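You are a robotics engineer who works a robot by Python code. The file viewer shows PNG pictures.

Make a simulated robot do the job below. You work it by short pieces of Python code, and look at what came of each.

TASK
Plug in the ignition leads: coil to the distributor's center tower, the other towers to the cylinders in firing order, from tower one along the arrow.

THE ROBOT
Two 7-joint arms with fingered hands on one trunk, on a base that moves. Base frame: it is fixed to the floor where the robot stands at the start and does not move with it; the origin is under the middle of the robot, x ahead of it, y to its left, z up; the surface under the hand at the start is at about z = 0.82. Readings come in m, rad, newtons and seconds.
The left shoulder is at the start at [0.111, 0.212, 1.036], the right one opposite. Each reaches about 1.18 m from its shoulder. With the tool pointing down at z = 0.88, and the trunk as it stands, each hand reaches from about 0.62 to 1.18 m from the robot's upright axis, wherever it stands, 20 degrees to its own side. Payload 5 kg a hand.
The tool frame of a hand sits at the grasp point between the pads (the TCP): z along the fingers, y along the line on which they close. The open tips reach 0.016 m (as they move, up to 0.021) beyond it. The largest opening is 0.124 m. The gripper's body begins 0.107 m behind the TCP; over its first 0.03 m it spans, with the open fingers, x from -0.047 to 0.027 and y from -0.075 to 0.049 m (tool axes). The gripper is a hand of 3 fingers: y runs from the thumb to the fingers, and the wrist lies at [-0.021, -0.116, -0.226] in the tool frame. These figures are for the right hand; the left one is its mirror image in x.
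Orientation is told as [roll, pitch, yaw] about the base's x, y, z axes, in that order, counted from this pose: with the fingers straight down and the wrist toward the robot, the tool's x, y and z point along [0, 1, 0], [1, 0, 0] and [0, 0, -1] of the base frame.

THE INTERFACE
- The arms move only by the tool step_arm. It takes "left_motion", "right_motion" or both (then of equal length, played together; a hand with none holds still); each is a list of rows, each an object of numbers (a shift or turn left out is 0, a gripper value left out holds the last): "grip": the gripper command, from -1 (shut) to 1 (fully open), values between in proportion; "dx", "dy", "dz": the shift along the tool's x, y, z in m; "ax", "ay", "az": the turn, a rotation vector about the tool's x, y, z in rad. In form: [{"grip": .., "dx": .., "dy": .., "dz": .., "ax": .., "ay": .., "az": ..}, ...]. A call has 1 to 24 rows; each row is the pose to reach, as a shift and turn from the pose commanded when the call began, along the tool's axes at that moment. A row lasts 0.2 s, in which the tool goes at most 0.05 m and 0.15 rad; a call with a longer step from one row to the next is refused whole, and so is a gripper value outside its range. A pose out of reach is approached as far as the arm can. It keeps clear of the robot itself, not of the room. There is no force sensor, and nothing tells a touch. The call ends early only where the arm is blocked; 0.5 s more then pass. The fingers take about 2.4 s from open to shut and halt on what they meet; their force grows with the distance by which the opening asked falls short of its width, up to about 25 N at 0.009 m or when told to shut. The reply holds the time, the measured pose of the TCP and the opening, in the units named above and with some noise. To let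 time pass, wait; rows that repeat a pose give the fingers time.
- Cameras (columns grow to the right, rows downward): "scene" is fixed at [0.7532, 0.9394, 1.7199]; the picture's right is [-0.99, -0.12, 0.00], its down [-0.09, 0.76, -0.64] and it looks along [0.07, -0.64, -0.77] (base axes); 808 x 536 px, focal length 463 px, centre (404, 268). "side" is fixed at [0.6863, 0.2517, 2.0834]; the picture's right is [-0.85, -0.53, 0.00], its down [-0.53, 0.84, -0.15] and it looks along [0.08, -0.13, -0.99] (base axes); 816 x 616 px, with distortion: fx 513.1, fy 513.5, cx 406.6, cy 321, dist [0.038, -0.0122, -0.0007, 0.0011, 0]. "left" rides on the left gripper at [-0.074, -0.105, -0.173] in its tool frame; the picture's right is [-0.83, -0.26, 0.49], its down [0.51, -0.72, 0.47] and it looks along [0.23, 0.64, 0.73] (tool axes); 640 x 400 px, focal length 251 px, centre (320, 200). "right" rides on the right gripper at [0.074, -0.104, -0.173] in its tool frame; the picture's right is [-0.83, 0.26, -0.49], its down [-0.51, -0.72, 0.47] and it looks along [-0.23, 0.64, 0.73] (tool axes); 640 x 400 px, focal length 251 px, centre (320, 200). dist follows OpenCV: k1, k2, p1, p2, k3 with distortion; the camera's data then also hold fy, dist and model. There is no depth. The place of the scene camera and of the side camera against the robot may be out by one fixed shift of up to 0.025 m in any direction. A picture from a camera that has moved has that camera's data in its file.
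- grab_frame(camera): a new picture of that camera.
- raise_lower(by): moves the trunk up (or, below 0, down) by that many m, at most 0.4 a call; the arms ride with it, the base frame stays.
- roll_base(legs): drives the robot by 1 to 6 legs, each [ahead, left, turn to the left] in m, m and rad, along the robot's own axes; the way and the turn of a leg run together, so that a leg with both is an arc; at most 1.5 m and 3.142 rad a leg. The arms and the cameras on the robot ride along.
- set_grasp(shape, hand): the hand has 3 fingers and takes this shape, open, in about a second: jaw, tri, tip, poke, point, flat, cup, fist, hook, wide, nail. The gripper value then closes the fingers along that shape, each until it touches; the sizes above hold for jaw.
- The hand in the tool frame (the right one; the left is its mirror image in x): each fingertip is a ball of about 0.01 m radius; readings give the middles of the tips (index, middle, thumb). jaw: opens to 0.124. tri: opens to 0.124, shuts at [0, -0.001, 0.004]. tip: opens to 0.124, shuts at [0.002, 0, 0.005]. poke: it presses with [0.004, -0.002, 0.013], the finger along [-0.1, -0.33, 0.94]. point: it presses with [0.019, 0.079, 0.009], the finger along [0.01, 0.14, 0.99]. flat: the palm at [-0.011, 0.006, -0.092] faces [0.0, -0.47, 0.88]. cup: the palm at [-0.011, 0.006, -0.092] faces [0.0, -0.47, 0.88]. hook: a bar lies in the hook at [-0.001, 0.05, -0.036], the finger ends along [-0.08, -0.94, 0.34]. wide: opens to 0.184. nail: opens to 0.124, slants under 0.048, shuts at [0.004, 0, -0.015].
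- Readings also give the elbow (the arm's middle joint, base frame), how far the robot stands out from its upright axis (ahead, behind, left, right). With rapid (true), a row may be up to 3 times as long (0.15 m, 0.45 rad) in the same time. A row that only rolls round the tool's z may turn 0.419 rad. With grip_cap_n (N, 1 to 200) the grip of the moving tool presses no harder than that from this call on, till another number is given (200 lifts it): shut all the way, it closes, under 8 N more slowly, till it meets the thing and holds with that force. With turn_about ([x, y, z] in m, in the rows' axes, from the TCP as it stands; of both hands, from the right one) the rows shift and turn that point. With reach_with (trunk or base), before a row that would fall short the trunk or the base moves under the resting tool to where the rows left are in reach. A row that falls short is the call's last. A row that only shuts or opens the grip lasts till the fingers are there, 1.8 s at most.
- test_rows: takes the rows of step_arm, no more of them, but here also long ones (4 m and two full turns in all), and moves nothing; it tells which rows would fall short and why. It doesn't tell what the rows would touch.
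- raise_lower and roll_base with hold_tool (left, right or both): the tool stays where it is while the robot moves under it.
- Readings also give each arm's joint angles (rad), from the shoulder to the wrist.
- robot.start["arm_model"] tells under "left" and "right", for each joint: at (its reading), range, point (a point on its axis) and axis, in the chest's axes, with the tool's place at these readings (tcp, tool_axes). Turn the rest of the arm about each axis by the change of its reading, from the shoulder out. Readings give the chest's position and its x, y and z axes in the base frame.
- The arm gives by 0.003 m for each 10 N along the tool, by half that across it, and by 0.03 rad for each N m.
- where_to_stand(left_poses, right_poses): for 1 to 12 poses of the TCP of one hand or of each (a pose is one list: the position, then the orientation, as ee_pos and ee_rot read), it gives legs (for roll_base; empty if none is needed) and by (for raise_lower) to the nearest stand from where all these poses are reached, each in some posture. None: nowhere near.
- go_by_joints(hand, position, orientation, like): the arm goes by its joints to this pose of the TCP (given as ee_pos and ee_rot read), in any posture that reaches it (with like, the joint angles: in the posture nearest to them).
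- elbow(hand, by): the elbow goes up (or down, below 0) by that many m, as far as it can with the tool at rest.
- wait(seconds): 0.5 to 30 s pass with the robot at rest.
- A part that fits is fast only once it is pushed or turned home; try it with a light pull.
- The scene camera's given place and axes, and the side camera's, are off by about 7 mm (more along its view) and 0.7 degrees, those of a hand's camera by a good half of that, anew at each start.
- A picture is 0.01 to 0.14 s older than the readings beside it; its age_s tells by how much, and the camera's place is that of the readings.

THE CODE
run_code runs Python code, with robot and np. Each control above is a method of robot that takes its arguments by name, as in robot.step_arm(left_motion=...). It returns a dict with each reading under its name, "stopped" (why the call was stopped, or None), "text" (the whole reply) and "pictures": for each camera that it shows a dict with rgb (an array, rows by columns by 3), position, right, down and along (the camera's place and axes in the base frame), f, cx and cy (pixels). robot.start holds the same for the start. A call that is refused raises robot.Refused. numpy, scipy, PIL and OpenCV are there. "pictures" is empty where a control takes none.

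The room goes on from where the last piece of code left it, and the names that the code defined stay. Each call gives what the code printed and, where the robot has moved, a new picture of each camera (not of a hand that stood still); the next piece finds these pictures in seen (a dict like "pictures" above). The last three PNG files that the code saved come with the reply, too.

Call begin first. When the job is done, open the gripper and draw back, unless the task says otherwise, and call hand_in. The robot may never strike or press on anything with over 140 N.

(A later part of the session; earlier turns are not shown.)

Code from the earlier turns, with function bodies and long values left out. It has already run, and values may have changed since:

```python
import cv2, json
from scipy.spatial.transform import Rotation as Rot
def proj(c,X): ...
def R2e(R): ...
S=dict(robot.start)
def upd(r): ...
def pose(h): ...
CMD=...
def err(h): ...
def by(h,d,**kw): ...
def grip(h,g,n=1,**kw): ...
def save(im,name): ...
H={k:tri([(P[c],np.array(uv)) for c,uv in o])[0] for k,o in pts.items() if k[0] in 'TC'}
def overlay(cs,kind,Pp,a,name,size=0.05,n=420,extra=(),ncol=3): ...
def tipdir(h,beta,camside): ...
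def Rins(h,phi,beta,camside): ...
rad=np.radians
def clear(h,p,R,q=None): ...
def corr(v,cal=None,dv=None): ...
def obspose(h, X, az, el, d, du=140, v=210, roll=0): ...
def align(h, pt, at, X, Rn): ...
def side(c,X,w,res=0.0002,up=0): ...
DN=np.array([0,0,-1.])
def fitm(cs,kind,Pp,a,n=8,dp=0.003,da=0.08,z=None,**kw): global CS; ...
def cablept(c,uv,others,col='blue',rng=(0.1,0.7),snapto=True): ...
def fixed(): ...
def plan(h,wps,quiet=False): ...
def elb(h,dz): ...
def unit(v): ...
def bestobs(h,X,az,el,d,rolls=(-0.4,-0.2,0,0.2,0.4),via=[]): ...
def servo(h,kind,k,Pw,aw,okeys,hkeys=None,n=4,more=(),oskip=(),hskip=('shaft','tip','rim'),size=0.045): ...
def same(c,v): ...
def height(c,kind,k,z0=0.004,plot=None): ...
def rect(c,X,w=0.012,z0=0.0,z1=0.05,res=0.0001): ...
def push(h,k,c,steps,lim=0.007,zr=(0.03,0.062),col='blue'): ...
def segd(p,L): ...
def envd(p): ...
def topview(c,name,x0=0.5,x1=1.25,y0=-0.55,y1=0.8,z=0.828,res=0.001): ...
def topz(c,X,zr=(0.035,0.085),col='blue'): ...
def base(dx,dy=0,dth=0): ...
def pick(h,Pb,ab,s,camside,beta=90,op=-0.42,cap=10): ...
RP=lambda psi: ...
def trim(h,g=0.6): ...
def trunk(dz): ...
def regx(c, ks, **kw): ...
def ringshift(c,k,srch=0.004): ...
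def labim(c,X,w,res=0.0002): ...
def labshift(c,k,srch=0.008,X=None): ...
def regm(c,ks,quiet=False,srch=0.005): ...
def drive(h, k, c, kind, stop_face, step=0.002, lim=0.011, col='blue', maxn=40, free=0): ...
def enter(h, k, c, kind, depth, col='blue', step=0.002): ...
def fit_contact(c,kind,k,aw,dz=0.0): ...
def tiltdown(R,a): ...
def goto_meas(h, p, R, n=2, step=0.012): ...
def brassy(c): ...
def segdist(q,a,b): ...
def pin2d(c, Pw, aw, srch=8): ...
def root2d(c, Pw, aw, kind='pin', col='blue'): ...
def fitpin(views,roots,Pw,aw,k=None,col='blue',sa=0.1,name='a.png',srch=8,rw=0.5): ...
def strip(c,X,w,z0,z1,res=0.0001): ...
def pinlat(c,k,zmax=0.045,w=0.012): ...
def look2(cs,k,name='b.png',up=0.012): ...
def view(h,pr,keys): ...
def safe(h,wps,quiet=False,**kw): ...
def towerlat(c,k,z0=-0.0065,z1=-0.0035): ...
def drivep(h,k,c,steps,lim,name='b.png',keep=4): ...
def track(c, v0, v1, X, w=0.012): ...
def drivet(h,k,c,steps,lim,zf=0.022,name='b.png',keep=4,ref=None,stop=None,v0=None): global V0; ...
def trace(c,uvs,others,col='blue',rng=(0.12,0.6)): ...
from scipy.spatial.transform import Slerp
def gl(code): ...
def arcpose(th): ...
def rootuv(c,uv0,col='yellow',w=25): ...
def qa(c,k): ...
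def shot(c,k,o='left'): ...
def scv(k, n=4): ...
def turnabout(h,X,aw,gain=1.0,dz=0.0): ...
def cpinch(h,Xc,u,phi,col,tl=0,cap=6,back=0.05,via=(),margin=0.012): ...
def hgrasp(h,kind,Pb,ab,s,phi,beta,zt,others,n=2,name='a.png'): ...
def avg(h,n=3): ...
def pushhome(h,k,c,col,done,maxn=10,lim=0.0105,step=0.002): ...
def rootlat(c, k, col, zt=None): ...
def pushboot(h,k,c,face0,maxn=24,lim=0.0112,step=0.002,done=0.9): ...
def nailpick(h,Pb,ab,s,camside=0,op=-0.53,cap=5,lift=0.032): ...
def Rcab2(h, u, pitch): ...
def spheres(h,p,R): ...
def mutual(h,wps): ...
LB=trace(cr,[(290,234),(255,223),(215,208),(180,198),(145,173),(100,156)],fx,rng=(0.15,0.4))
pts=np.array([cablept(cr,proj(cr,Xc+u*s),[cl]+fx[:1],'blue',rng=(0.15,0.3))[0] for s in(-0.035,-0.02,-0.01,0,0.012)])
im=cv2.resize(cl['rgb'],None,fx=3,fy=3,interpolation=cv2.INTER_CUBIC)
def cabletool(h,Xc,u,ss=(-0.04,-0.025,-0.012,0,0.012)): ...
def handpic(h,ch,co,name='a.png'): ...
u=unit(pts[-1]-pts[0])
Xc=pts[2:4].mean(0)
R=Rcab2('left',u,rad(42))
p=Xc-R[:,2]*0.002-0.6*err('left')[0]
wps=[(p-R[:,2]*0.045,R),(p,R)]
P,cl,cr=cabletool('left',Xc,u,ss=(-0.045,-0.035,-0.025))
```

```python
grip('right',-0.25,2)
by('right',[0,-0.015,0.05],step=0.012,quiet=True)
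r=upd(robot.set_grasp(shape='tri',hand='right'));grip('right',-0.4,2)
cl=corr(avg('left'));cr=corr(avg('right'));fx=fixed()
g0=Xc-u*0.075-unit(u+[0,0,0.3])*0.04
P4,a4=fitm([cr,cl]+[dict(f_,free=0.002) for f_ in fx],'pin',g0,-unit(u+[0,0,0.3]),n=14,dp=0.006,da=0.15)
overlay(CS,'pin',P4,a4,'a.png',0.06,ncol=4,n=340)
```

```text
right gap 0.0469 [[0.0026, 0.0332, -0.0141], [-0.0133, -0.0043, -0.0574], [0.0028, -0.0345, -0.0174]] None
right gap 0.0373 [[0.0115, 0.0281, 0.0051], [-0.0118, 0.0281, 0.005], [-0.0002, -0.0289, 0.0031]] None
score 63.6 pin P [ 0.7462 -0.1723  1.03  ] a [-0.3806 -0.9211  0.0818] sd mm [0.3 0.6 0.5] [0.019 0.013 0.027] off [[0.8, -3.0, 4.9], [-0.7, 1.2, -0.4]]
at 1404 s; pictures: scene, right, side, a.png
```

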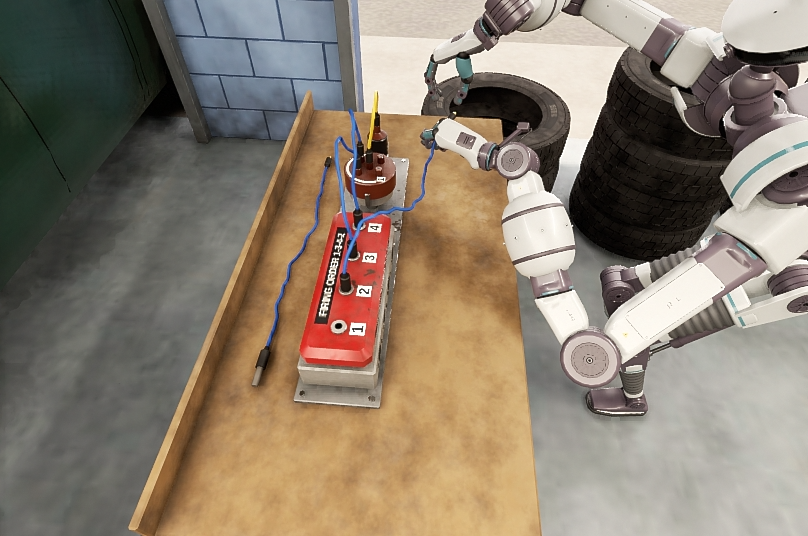

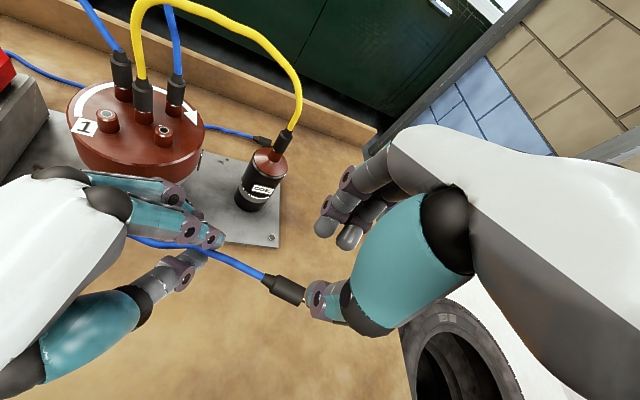

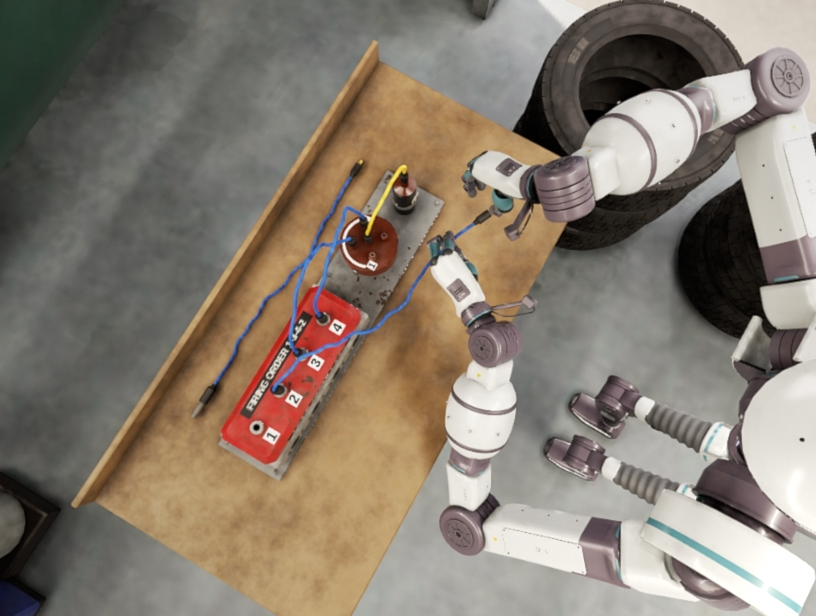

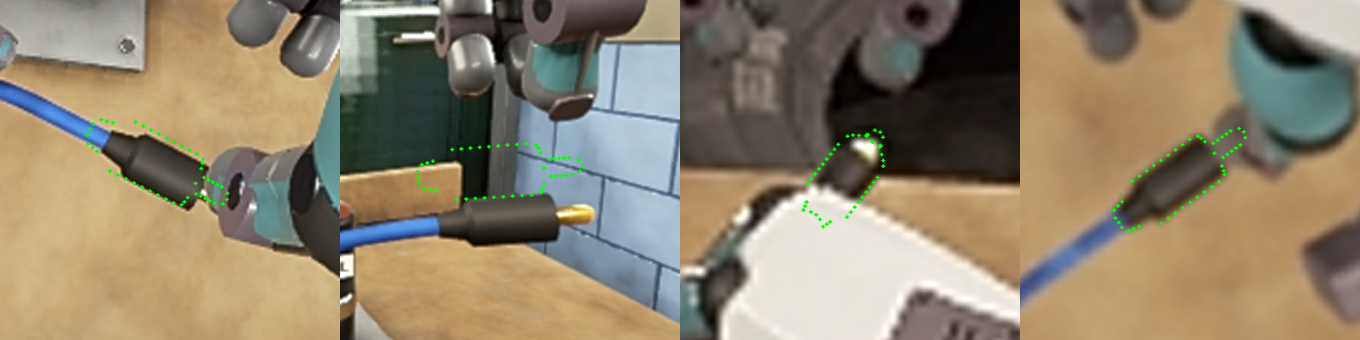

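```python
P4,a4=fitm([cr,cl]+[dict(fx[1],free=0.002)],'pin',P4+[0.002,-0.003,-0.018],unit(a4-[0,0,0.1]),n=8,dp=0.002,da=0.08)
overlay(CS,'pin',P4,a4,'a.png',0.06,ncol=3,n=420)
```

```text
score 68.6 pin P [ 0.75   -0.1804  1.0093] a [-0.398  -0.9133  0.0859] sd mm [0.3 0.4 0.3] [0.015 0.012 0.013] off [[2.0, 1.4, -0.3]]
at 1404 s; pictures: a.png
```

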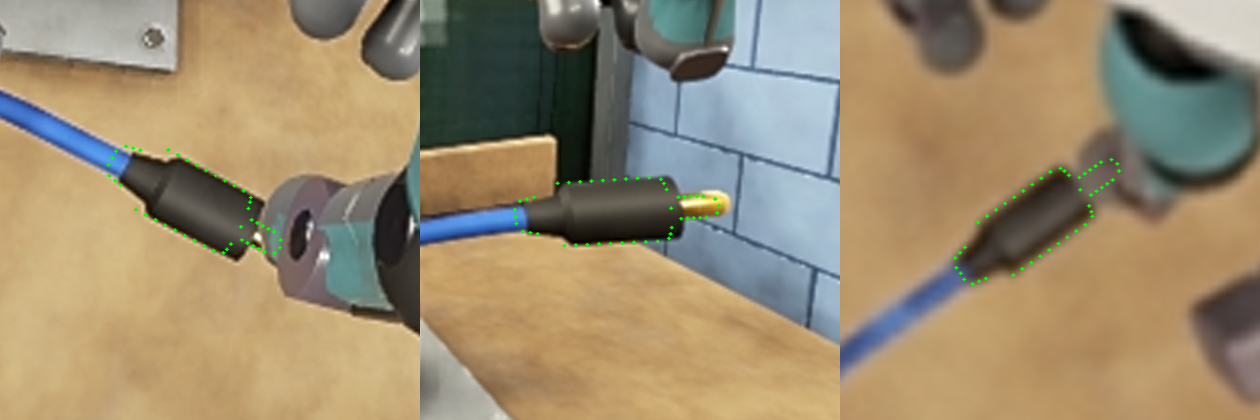

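```python
P4,a4=fitm([cr,cl],'pin',P4+a4*0.0035,a4,n=4,dp=0.001,da=0.03)
def gpose(h,Pw,aw,s,beta,zt,zhint=DN):
    # grasp of a plug in any attitude: the fingers point as near to zhint as the plug allows
    at_=tipdir(h,beta,0);aw=unit(aw);w=unit(zhint-(zhint@aw)*aw);wt=unit(np.array([0,0,1.])-at_[2]*at_)
    R=np.c_[aw,w,np.cross(aw,w)]@np.c_[at_,wt,np.cross(at_,wt)].T
    return Pw-aw*s-R@np.array([0,0,zt]),R
def hgr(h,kind,Pb,ab,s,beta,zt,zhint=DN,n=2,back=0.035):
    o='right' if h=='left' else 'left'
    p,R=gpose(h,Pb,ab,s,rad(beta),zt,zhint);want=R.T@(Pb-p)
    wps=[(p-R[:,2]*back,R),(p-0.6*err(h)[0],R)];m=mutual(h,wps);print('mutual',m)
    if m[0]<0.01 or not safe(h,wps,step=0.012,astep=0.05,margin=0.004):return None,None,np.ones(3)
    for i in range(n+1):
        upd(robot.wait(seconds=0.5));c=corr(avg(h,2));co=corr(avg(o,2));pp,RR=pose(h)
        P3,a3=fitm([c,dict(co,free=0.0015)],kind,Pb,ab,n=4,dp=0.001,da=0.03,sp=0.003,sa=0.05)
        got=RR.T@(P3-pp);e=got-want;print('in tool',np.round(got,4),np.round(RR.T@a3,3),'off mm',np.round(e*1000,1))
        if (abs(e[0])<0.0013 and abs(e[1])<0.003 and abs(e[2])<0.0015) or i==n or np.linalg.norm(e)>0.008:break
        by(h,0.6*RR@e,step=0.003,quiet=True)
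    overlay(CS,kind,P3,a3,'a.png',0.05,n=500,extra=[pp+RR@np.array(t) for t in S[h+'_fingertips']])
    return P3,a3,e
P5,a5,e=hgr('right','pin',P4,a4,0.0165,83,0.002)
```

```text
score 60.0 pin P [ 0.7488 -0.183   1.0098] a [-0.3981 -0.9117  0.1013] sd mm [0.2 0.2 0.2] [0.012 0.011 0.01 ] off []
mutual (0.042, 'cam', 'heel')
plan right ikerr 0.0000 limit (0.16, 6) q [ 2.33  0.72 -1.59  1.96  1.08 -1.83  1.47] [(0.105, 'knuckle', 'cableY'), (0.116, 'fingers', 'cableY')]
right at [ 0.7562 -0.1685  1.0089] err mm [ 1.  -1.  -0.2] rad [ 0.002 -0.001  0.007] gap 0.0375 q [2.379, 0.717, -1.642, 1.955, 1.108, -1.794, 1.484]
score 45.6 pin P [ 0.7491 -0.1837  1.0095] a [-0.3898 -0.9145  0.1084] sd mm [0.3 0.9 0.9] [0.014 0.012 0.015] off [[-1.1, -0.0, 0.2]]
in tool [-0.0164 -0.0004  0.0032] [-0.994  0.002  0.112] off mm [-0.1 -0.4 -0.8]
at 1407 s; pictures: scene, right, side, a.png
```

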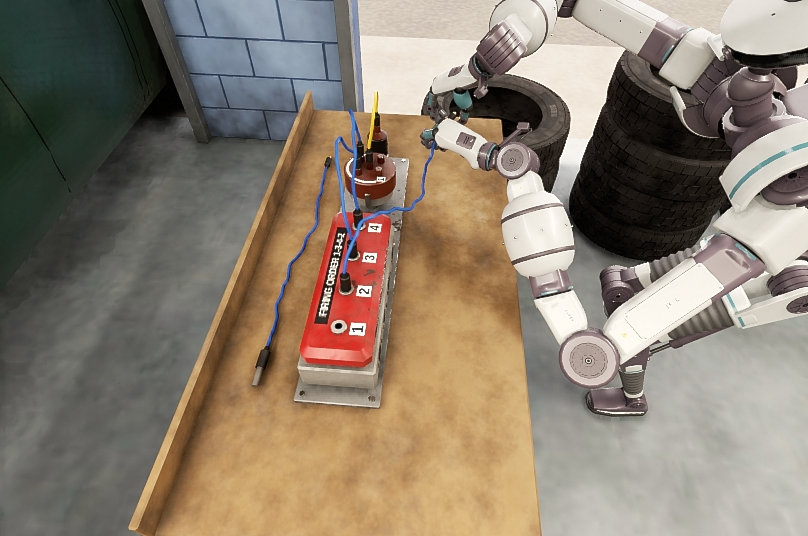

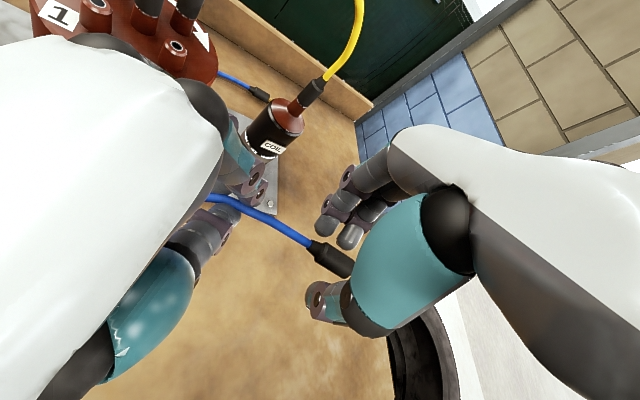

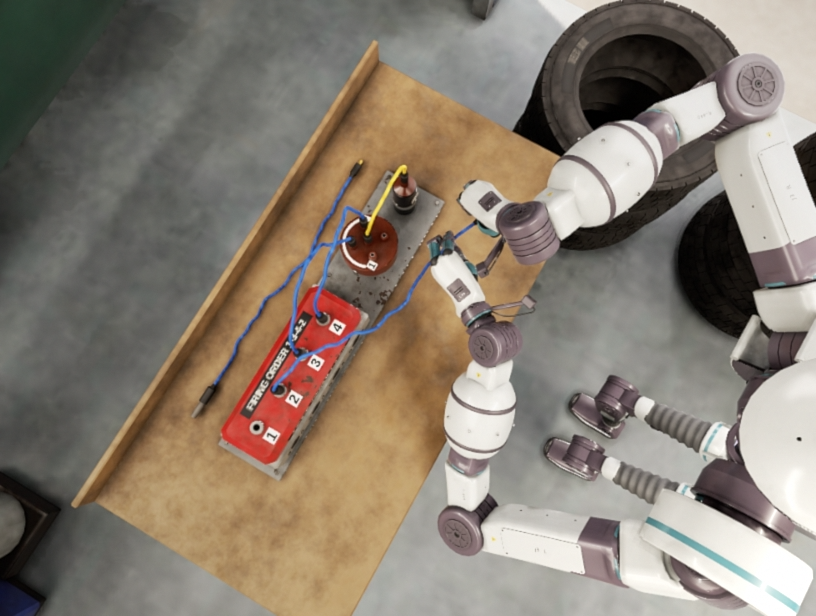

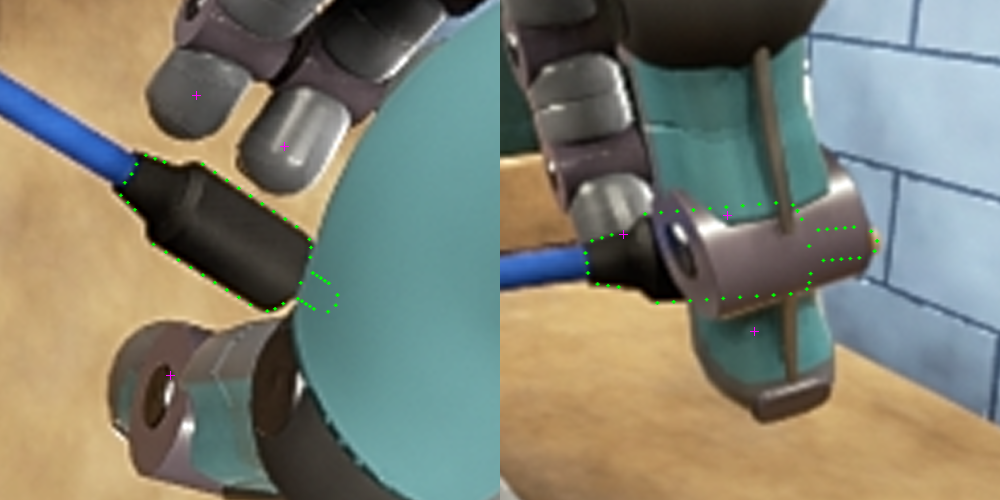

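```python
grip('right',-1,3,grip_cap_n=18)
def inhand(h,kind,Pw,aw,others=()):
    c=corr(avg(h,2));pp,RR=pose(h)
    P3,a3=fitm([c]+list(others),kind,Pw,aw,n=4,dp=0.001,da=0.03,sp=0.003,sa=0.05)
    overlay(CS,kind,P3,a3,'a.png',0.05,n=450,extra=[pp+RR@np.array(t) for t in S[h+'_fingertips']])
    print('in tool',np.round(RR.T@(P3-pp),4),np.round(RR.T@a3,3),'gap',S[h+'_finger_gap']);return RR.T@(P3-pp),RR.T@a3
pt,at=inhand('right','pin',P5,a5,[dict(corr(avg('left',2)),free=0.0015)])
if S['right_finger_gap']>0.008:
    grip('left',-0.42,2)
    p,R=CMD['left'];wps=[(p-R[:,2]*0.05+[0,0.02,0],R),(p-R[:,2]*0.09+[-0.02,0.17,0.03],R)];print(mutual('left',wps))
    print(safe('left',wps,step=0.015))
```

```text
right gap 0.0112 [[0.0121, 0.0134, 0.0049], [-0.0124, 0.0123, 0.004], [-0.0006, -0.0169, 0.0033]] None
score 43.0 pin P [ 0.7487 -0.1832  1.0084] a [-0.4099 -0.9067  0.0997] sd mm [0.5 1.  1. ] [0.016 0.012 0.011] off [[-0.2, -0.1, -1.3]]
in tool [-0.0159 -0.001   0.0042] [-0.992 -0.02   0.121] gap 0.0112
left gap 0.0344 [[-0.0119, 0.0277, 0.0048], [0.0118, 0.0284, 0.0053], [0.0005, -0.0299, 0.0041]] None
(0.039, 'palm', 'cam')
plan left ikerr 0.0000 limit (0.2, 4) q [ 1.27  1.02 -0.52  2.31  0.63 -0.81  1.24] [(0.035, 'forearm', 'table'), (0.089, 'fingers', 'cap')]
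left at [0.7328 0.141  1.0783] err mm [0.6 3.4 2.5] rad [-0.004  0.     0.   ] gap 0.0345 q [1.264, 1.023, -0.51, 2.311, 0.635, -0.806, 1.239]
True
at 1417 s; pictures: scene, right, left, side, a.png
```

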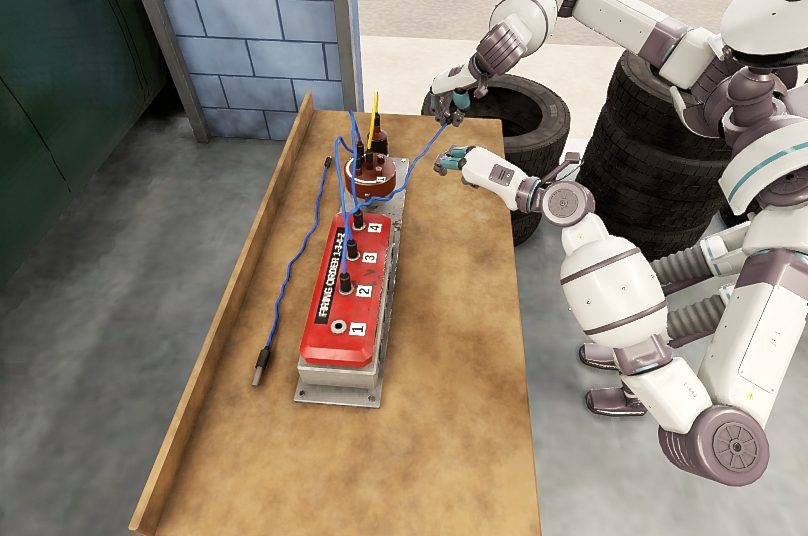

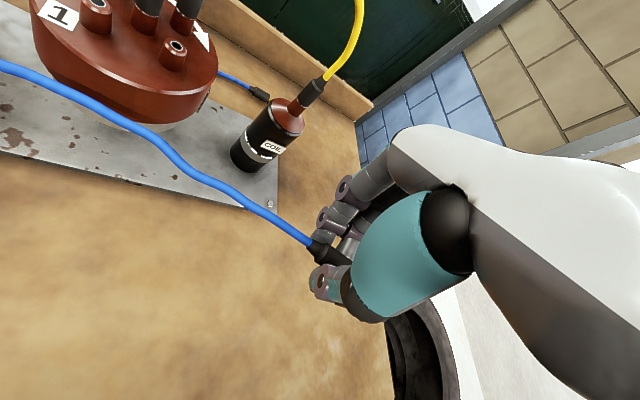

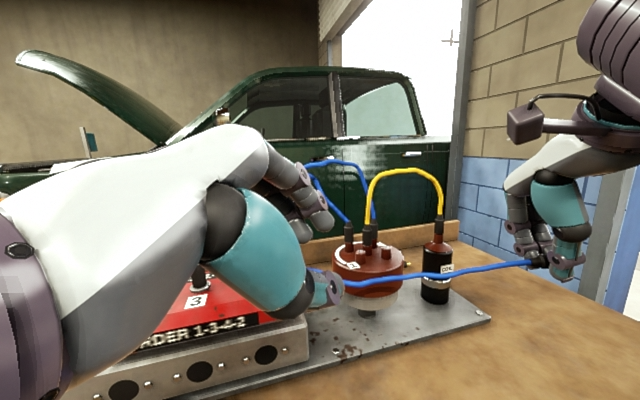

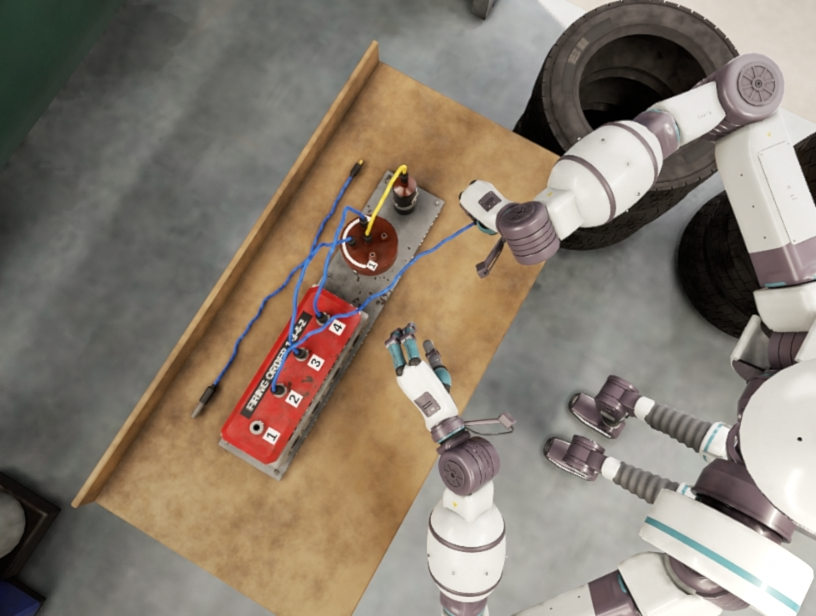

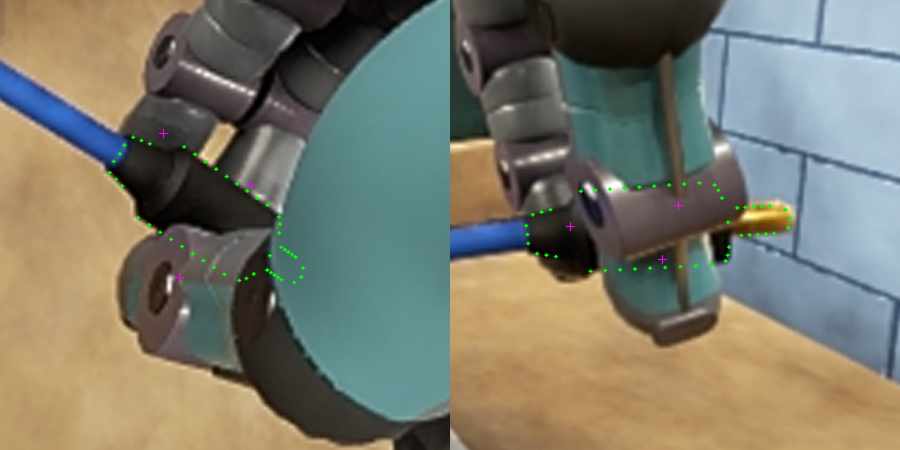

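```python
X4=H['T4']+[0,0,0.008]
p,R=obspose('left',X4,rad(140),rad(14),0.46);print(p)
print(safe('left',[(p,R)]))
p2,R2=align('right',pt,at,np.array([0.80,-0.07,1.06]),Rins('right',rad(62),rad(83),0))
sl_=Slerp([0,1],Rot.from_matrix([CMD['right'][1],R2]))
wps=[(np.array([0.762,-0.15,1.04]),sl_(0.35).as_matrix()),(np.array([0.775,-0.115,1.065]),sl_(0.7).as_matrix()),(p2,R2)]
print(mutual('right',wps))
print(safe('right',wps,step=0.012,astep=0.05))
pp,RR=pose('right');pt,at=inhand('right','pin',pp+RR@pt,RR@at,[dict(corr(avg('left',2)),free=0.0015)])
```

```text
[0.7899 0.2243 1.0779]
plan left ikerr 0.0000 limit (0.27, 4) q [ 1.35  1.2  -0.66  2.15  0.59 -0.4   0.75] [(0.128, 'tips', 'engine'), (0.14, 'fingers', 'cableC')]
left at [0.79   0.2251 1.0787] err mm [0.1 0.8 0.8] rad [-0.003  0.003 -0.002] gap 0.0345 q [1.339, 1.196, -0.644, 2.15, 0.621, -0.405, 0.723]
True
(0.224, 'cam', 'fingers')
plan right ikerr 0.0000 limit (0.28, 7) q [ 1.67  1.   -1.15  2.18  0.1  -0.72  2.72] [(0.092, 'fingers', 'cableY'), (0.11, 'knuckle', 'cableY')]
right at [ 0.799  -0.0743  1.0783] err mm [-0.5 -2.1  2. ] rad [ 0.002 -0.001 -0.001] gap 0.0104 q [1.599, 0.983, -1.103, 2.173, 0.087, -0.712, 2.698]
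True
score 36.7 pin P [ 0.7992 -0.075   1.0634] a [-0.0316 -0.0214 -0.9993] sd mm [1.1 0.6 0.8] [0.014 0.017 0.01 ] off [[0.8, 0.7, 0.6]]
in tool [-0.0149  0.0003  0.0013] [-0.996 -0.037  0.085] gap 0.0104
at 1429 s; pictures: scene, right, left, side, a.png
```

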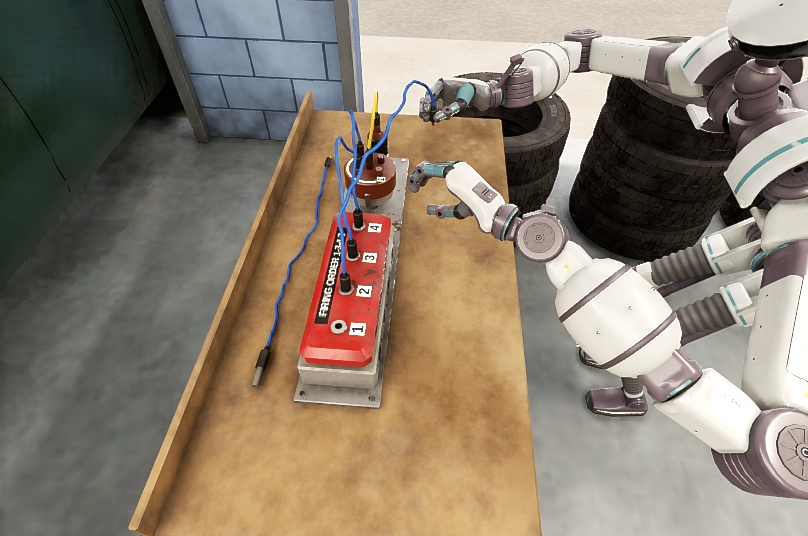

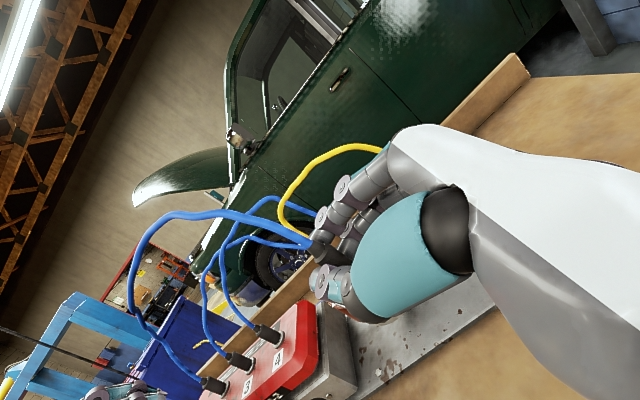

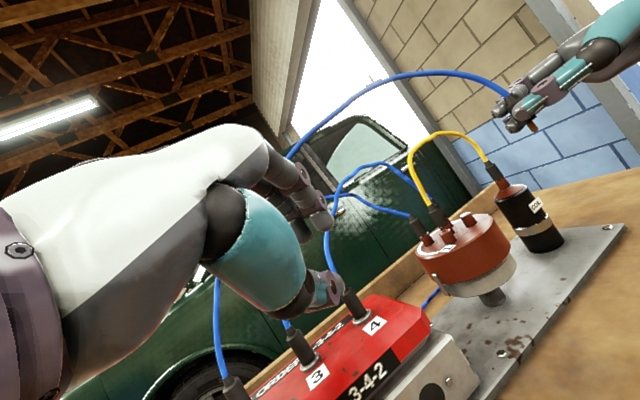

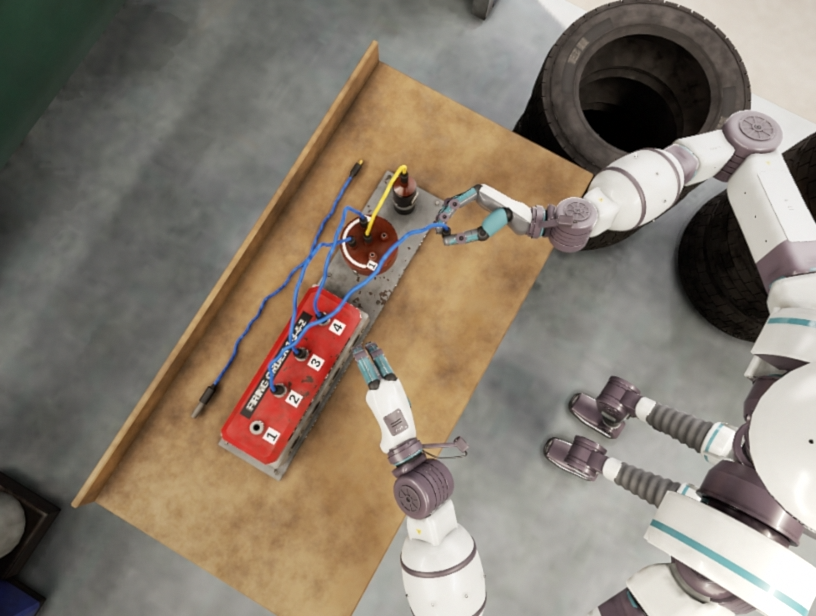

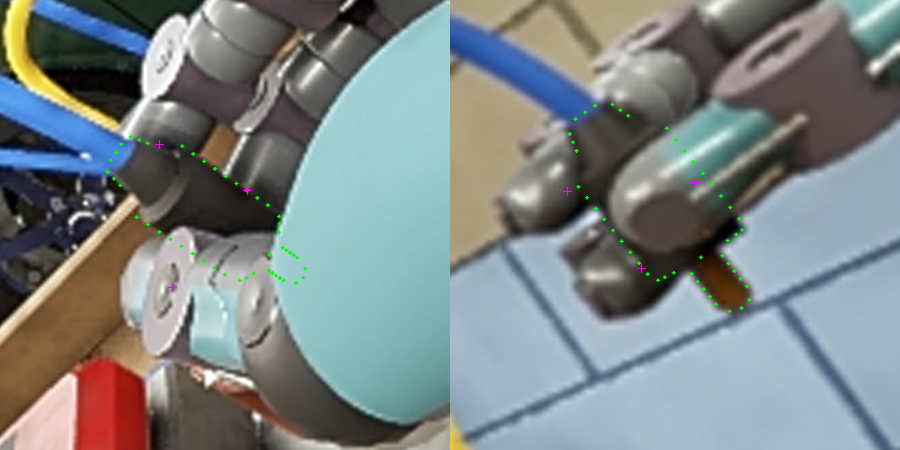

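```python
p1,R1=align('right',pt,at,H['T4']+[0,0,0.028],Rins('right',rad(46),rad(84),0));print(p1,R2e(R1))
Rm=Slerp([0,1],Rot.from_matrix([CMD['right'][1],R1]))(0.7).as_matrix()
wps=[(p1+[-0.035,-0.025,0.025],Rm),(p1,R1)]
plan('right',wps+[(p1-[0,0,0.03],R1)]);print(S['right_elbow'])
for az,el,d in((170,13,0.33),(160,13,0.33),(135,13,0.33),(128,13,0.36)):
    bestobs('left',X4,az,el,d,rolls=(-0.3,0,0.3))
```

```text
[ 0.9195 -0.0281  1.023 ] [ 1.4858 -0.0368 -0.7683]
plan right ikerr 0.0000 limit (0.19, 7) q [ 1.5   0.65 -1.11  1.86 -0.28 -0.92  2.81] [(-0.003, 'tips', 'towers'), (0.011, 'fingers', 'cap')]
[0.36, -0.5921, 1.0173]
170 -0.3 [0.797 0.107 1.011] [-0.36 -0.82  0.35] plan left ikerr 0.0000 limit (0.24, 4) q [ 1.13  0.5  -0.6   2.25 -0.29 -1.29  1.08] [(0.066, 'forearm', 'table'), (0.077, 'tips', 'engine')]
170 0 [0.804 0.104 1.044] [ 0.07 -0.92 -0.05] plan left ikerr 0.0000 limit (0.25, 4) q [ 1.25  0.58 -0.7   2.25 -0.25 -1.27  0.89] [(0.069, 'forearm', 'table'), (0.097, 'tips', 'engine')]
170 0.3 [0.809 0.091 1.075] [ 0.54 -0.89 -0.49] plan left ikerr 0.0000 limit (0.25, 4) q [ 1.38  0.63 -0.8   2.24 -0.2  -1.24  0.68] [(0.07, 'forearm', 'table'), (0.121, 'fingers', 'cableD')]
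160 -0.3 [0.822 0.126 1.011] [-0.36 -0.82  0.18] plan left ikerr 0.0000 limit (0.31, 4) q [ 1.13  0.63 -0.54  2.19 -0.06 -1.05  1.06] [(0.056, 'tips', 'engine'), (0.072, 'forearm', 'table')]
160 0 [0.829 0.122 1.044] [ 0.07 -0.92 -0.22] plan left ikerr 0.0000 limit (0.31, 4) q [ 1.25  0.69 -0.64  2.19 -0.04 -1.    0.86] [(0.082, 'tips', 'engine'), (0.087, 'forearm', 'table')]
160 0.3 [0.831 0.108 1.075] [ 0.54 -0.89 -0.66] plan left ikerr 0.0000 limit (0.31, 4) q [ 1.37  0.74 -0.73  2.19 -0.01 -0.96  0.65] [(0.097, 'forearm', 'table'), (0.1, 'fingers', 'cableD')]
135 -0.3 [0.897 0.153 1.011] [-0.36 -0.82 -0.26] plan left ikerr 0.0000 limit (0.53, 4) q [ 1.4   0.89 -0.78  1.85  0.69 -0.39  0.72] [(0.007, 'fingers', 'cableD'), (0.031, 'knuckle', 'cableD')]
135 0 [0.901 0.146 1.044] [ 0.07 -0.92 -0.66] plan left ikerr 0.0000 limit (0.54, 4) q [ 1.53  0.93 -0.9   1.85  0.68 -0.29  0.53] [(0.017, 'fingers', 'cableD'), (0.03, 'tips', 'cableD')]
135 0.3 [0.898 0.133 1.075] [ 0.54 -0.89 -1.1 ] plan left ikerr 0.0000 limit (0.53, 4) q [ 1.67  0.96 -1.04  1.86  0.65 -0.21  0.35] [(0.031, 'tips', 'cableD'), (0.036, 'fingers', 'cableD')]
128 -0.3 [0.901 0.177 1.018] [-0.36 -0.82 -0.38] plan left ikerr 0.0000 limit (0.59, 4) q [ 1.75  1.04 -1.23  1.75  1.23 -0.1   0.39] [(0.004, 'fingers', 'cableD'), (0.018, 'tips', 'cableD')]
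128 0 [0.904 0.17  1.051] [ 0.07 -0.92 -0.78] plan left ikerr 0.0000 limit (0.59, 4) q [ 1.99  1.05 -1.5   1.75  0.96  0.04  0.49] [(0.015, 'tips', 'cableD'), (0.018, 'fingers', 'cableD')]
128 0.3 [0.899 0.157 1.081] [ 0.54 -0.89 -1.22] plan left ikerr 0.0000 limit (0.58, 4) q [ 2.08  1.05 -1.56  1.77  0.76  0.1   0.44] [(0.022, 'tips', 'cableD'), (0.038, 'fingers', 'cableD')]
at 1429 s; pictures: none, as the robot has not moved
```

```python
print(mutual('right',wps));print(safe('right',wps,step=0.012,astep=0.05,margin=0.005));print(S['right_elbow'])
U1=obspose('left',X4,rad(165),rad(13),0.33,roll=0.05);U2=obspose('left',X4,rad(129),rad(13),0.35,roll=0.3)
print(mutual('left',[U1]),mutual('left',[U1,U2]))
print(safe('left',[U1]))
robot.wait(seconds=0.5);cA=regm(corr(avg('left')),['T4','T1'])
pp,RR=pose('right');Pw=pp+RR@pt;aw=RR@at
P3,a3=fitpin([cA],[cA,corr(avg('right'))],Pw,aw,'T4')
save(side(cA,H['T4'],0.05,res=0.00014,up=0.025),'b.png')
```

```text
(0.236, 'thumb', 'tips')
plan right ikerr 0.0000 limit (0.23, 7) q [ 1.54  0.65 -1.1   1.88 -0.22 -0.95  2.78] [(0.012, 'tips', 'cableY'), (0.034, 'fingers', 'towers')]
right at [ 0.9203 -0.0291  1.0229] err mm [ 0.8 -1.  -0.1] rad [ 0.002 -0.004 -0.003] gap 0.0107 q [1.401, 0.579, -0.911, 1.881, -0.215, -0.916, 2.601]
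True
[0.4265, -0.4498, 0.8889]
(0.097, 'camera', 'wrist') (0.097, 'camera', 'wrist')
plan left ikerr 0.0000 limit (0.27, 4) q [ 1.27  0.65 -0.68  2.22 -0.14 -1.13  0.85] [(0.079, 'forearm', 'table'), (0.093, 'tips', 'engine')]
left at [0.8164 0.1128 1.053 ] err mm [-0.5  1.2  3.6] rad [-0.002  0.001  0.002] gap 0.0345 q [1.264, 0.641, -0.66, 2.227, -0.131, -1.136, 0.831]
True
regm left [-0.7 -0.1 -0.1 -1.7  0.5 -0.3] res px [ 0.  -0.2 -0.   0.2]
pin face [ 0.9165 -0.0291  1.007 ] a [ 0.02  -0.005 -1.   ] sd mm [2.6 0.7 0.6] [0.043 0.017] res [-0.2 -0.2 -2.1 -0.8  0.6  0.4 -0. ] [(np.float64(1.14), 41, 0.29)]
tip-hole [-3.3 -0.5 12. ]
at 1436 s; pictures: scene, right, left, side, a.png, b.png
```

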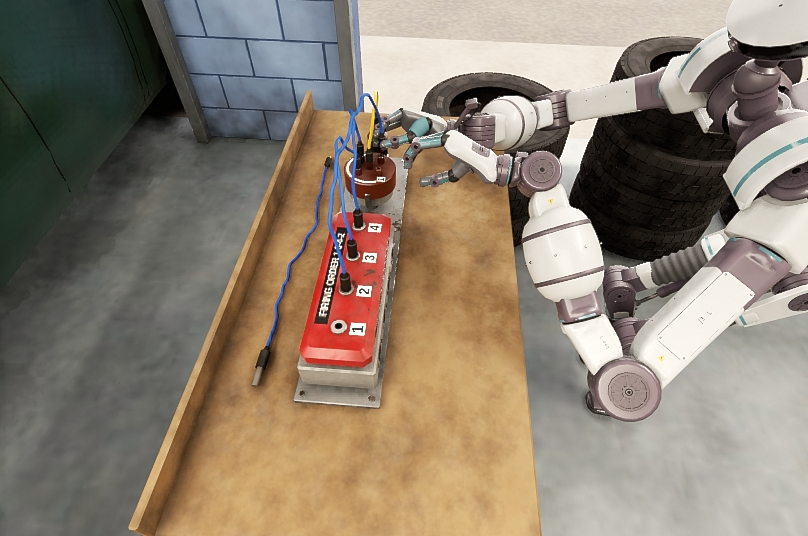

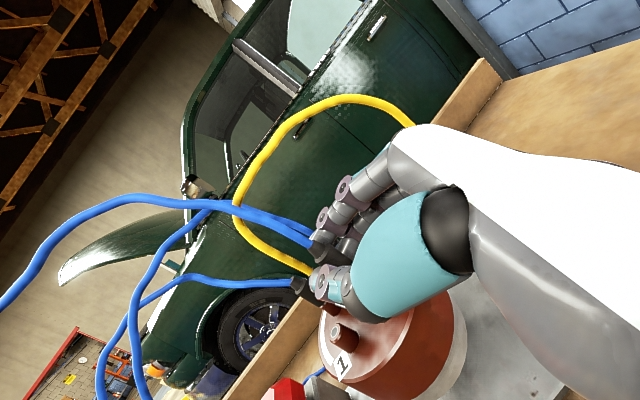

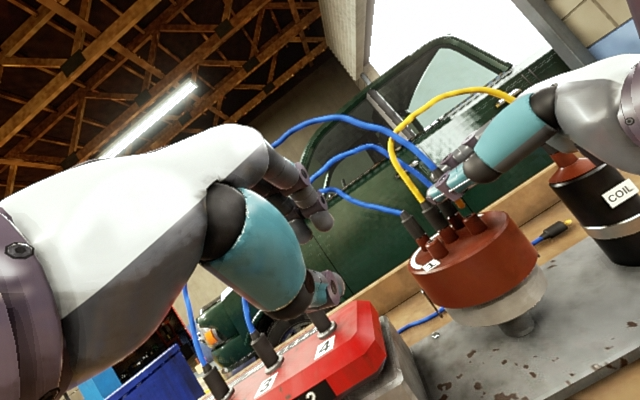

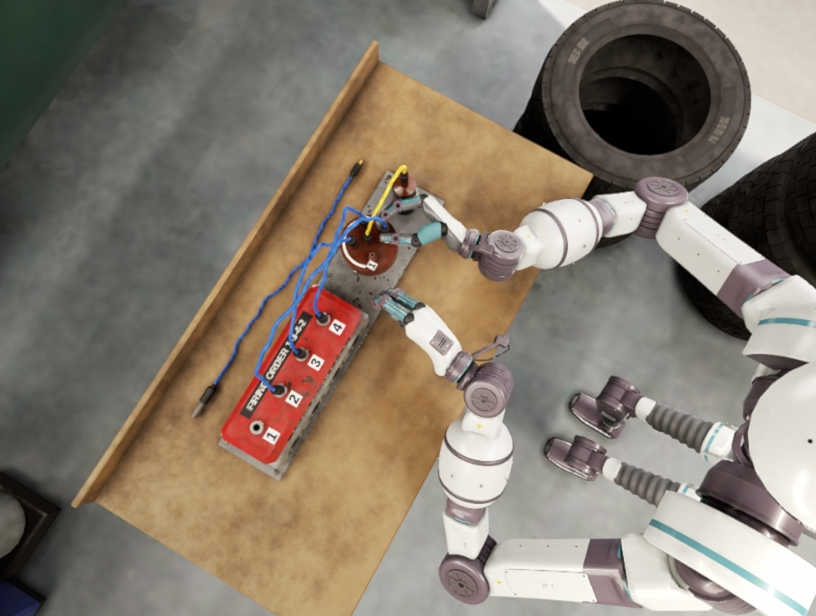

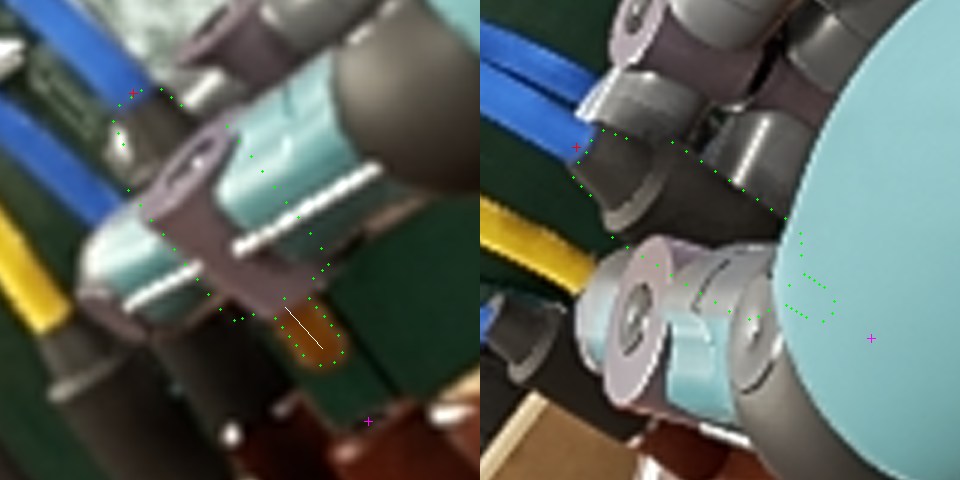

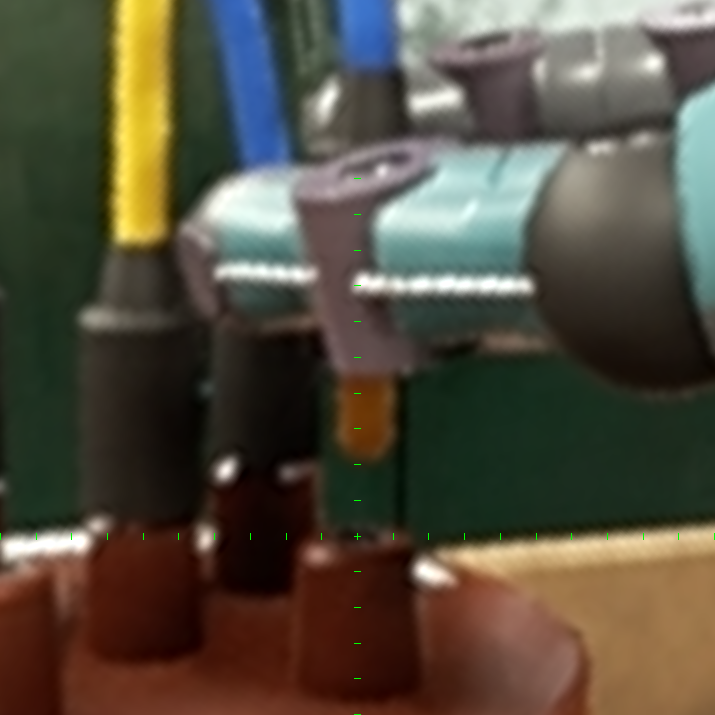

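```python
print(clear('right',*pose('right'),S['right_joint angles'])[:3])
elb('right',0.06);print(clear('right',*pose('right'),S['right_joint angles'])[:3])
cA=regm(corr(avg('left')),['T4','T1'])
print(safe('left',[U2]))
robot.wait(seconds=0.5);cB=regm(corr(avg('left')),['T4','T1'])
P3,a3=fitpin([cA,cB],[cA,cB,corr(avg('right'))],P3,a3,'T4')
d,a=look2([cA,cB],'T4',up=0.014)
```

```text
[(0.012, 'tips', 'cableY'), (0.034, 'fingers', 'towers'), (0.034, 'knuckle', 'coil')]
elbow None [0.4442, -0.4795, 0.9507] [1.566, 0.661, -1.133, 1.883, -0.23, -0.955, 2.81] [ 0.9 -1.4  0.3]
[(0.012, 'tips', 'cableY'), (0.034, 'knuckle', 'coil'), (0.035, 'fingers', 'towers')]
regm left [-0.1 -0.2 -0.2 -1.4  0.5 -0. ] res px [-0.1 -0.1  0.1  0.1]
plan left ikerr 0.0000 limit (0.42, 4) q [ 1.99  1.03 -1.44  1.78  0.54  0.04  0.62] [(0.021, 'tips', 'cableD'), (0.033, 'fingers', 'cableD')]
left at [0.9025 0.1521 1.0809] err mm [0.2 2.7 1.7] rad [-0.003  0.002 -0.002] gap 0.0345 q [2.014, 1.035, -1.478, 1.777, 0.756, 0.058, 0.419]
True
regm left [ 0.4 -2.6 -0.5 -1.8  0.5  3.9] res px [-1.2  0.7  1.2 -0.6]
pin face [ 0.9188 -0.0298  1.0062] a [ 0.019 -0.019 -1.   ] sd mm [0.4 0.3 0.3] [0.018 0.011] res [-0.1  0.4 -4.2 -0.5 -1.5 -1.6 -1.5  1.8  0.6  1.   1.  -0.3] [(np.float64(1.11), 43, 0.29), (np.float64(0.72), 29, 0.18)]
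tip-hole [-1.1 -1.4 11.2]
  tower -0.48 r 8.3 {'top': 21.3, 'bot': 11.6, 'u': 1.14, 'sl': -0.01}
  tower -1.84 r 7.9 {'top': 22.8, 'bot': 12.1, 'u': 1.35, 'sl': -0.03}
tip offset mm [-3.6  -0.71] lean [-0.031 -0.003] lat [1.64 3.25]
at 1440 s; pictures: scene, left, side, a.png, b.png
```

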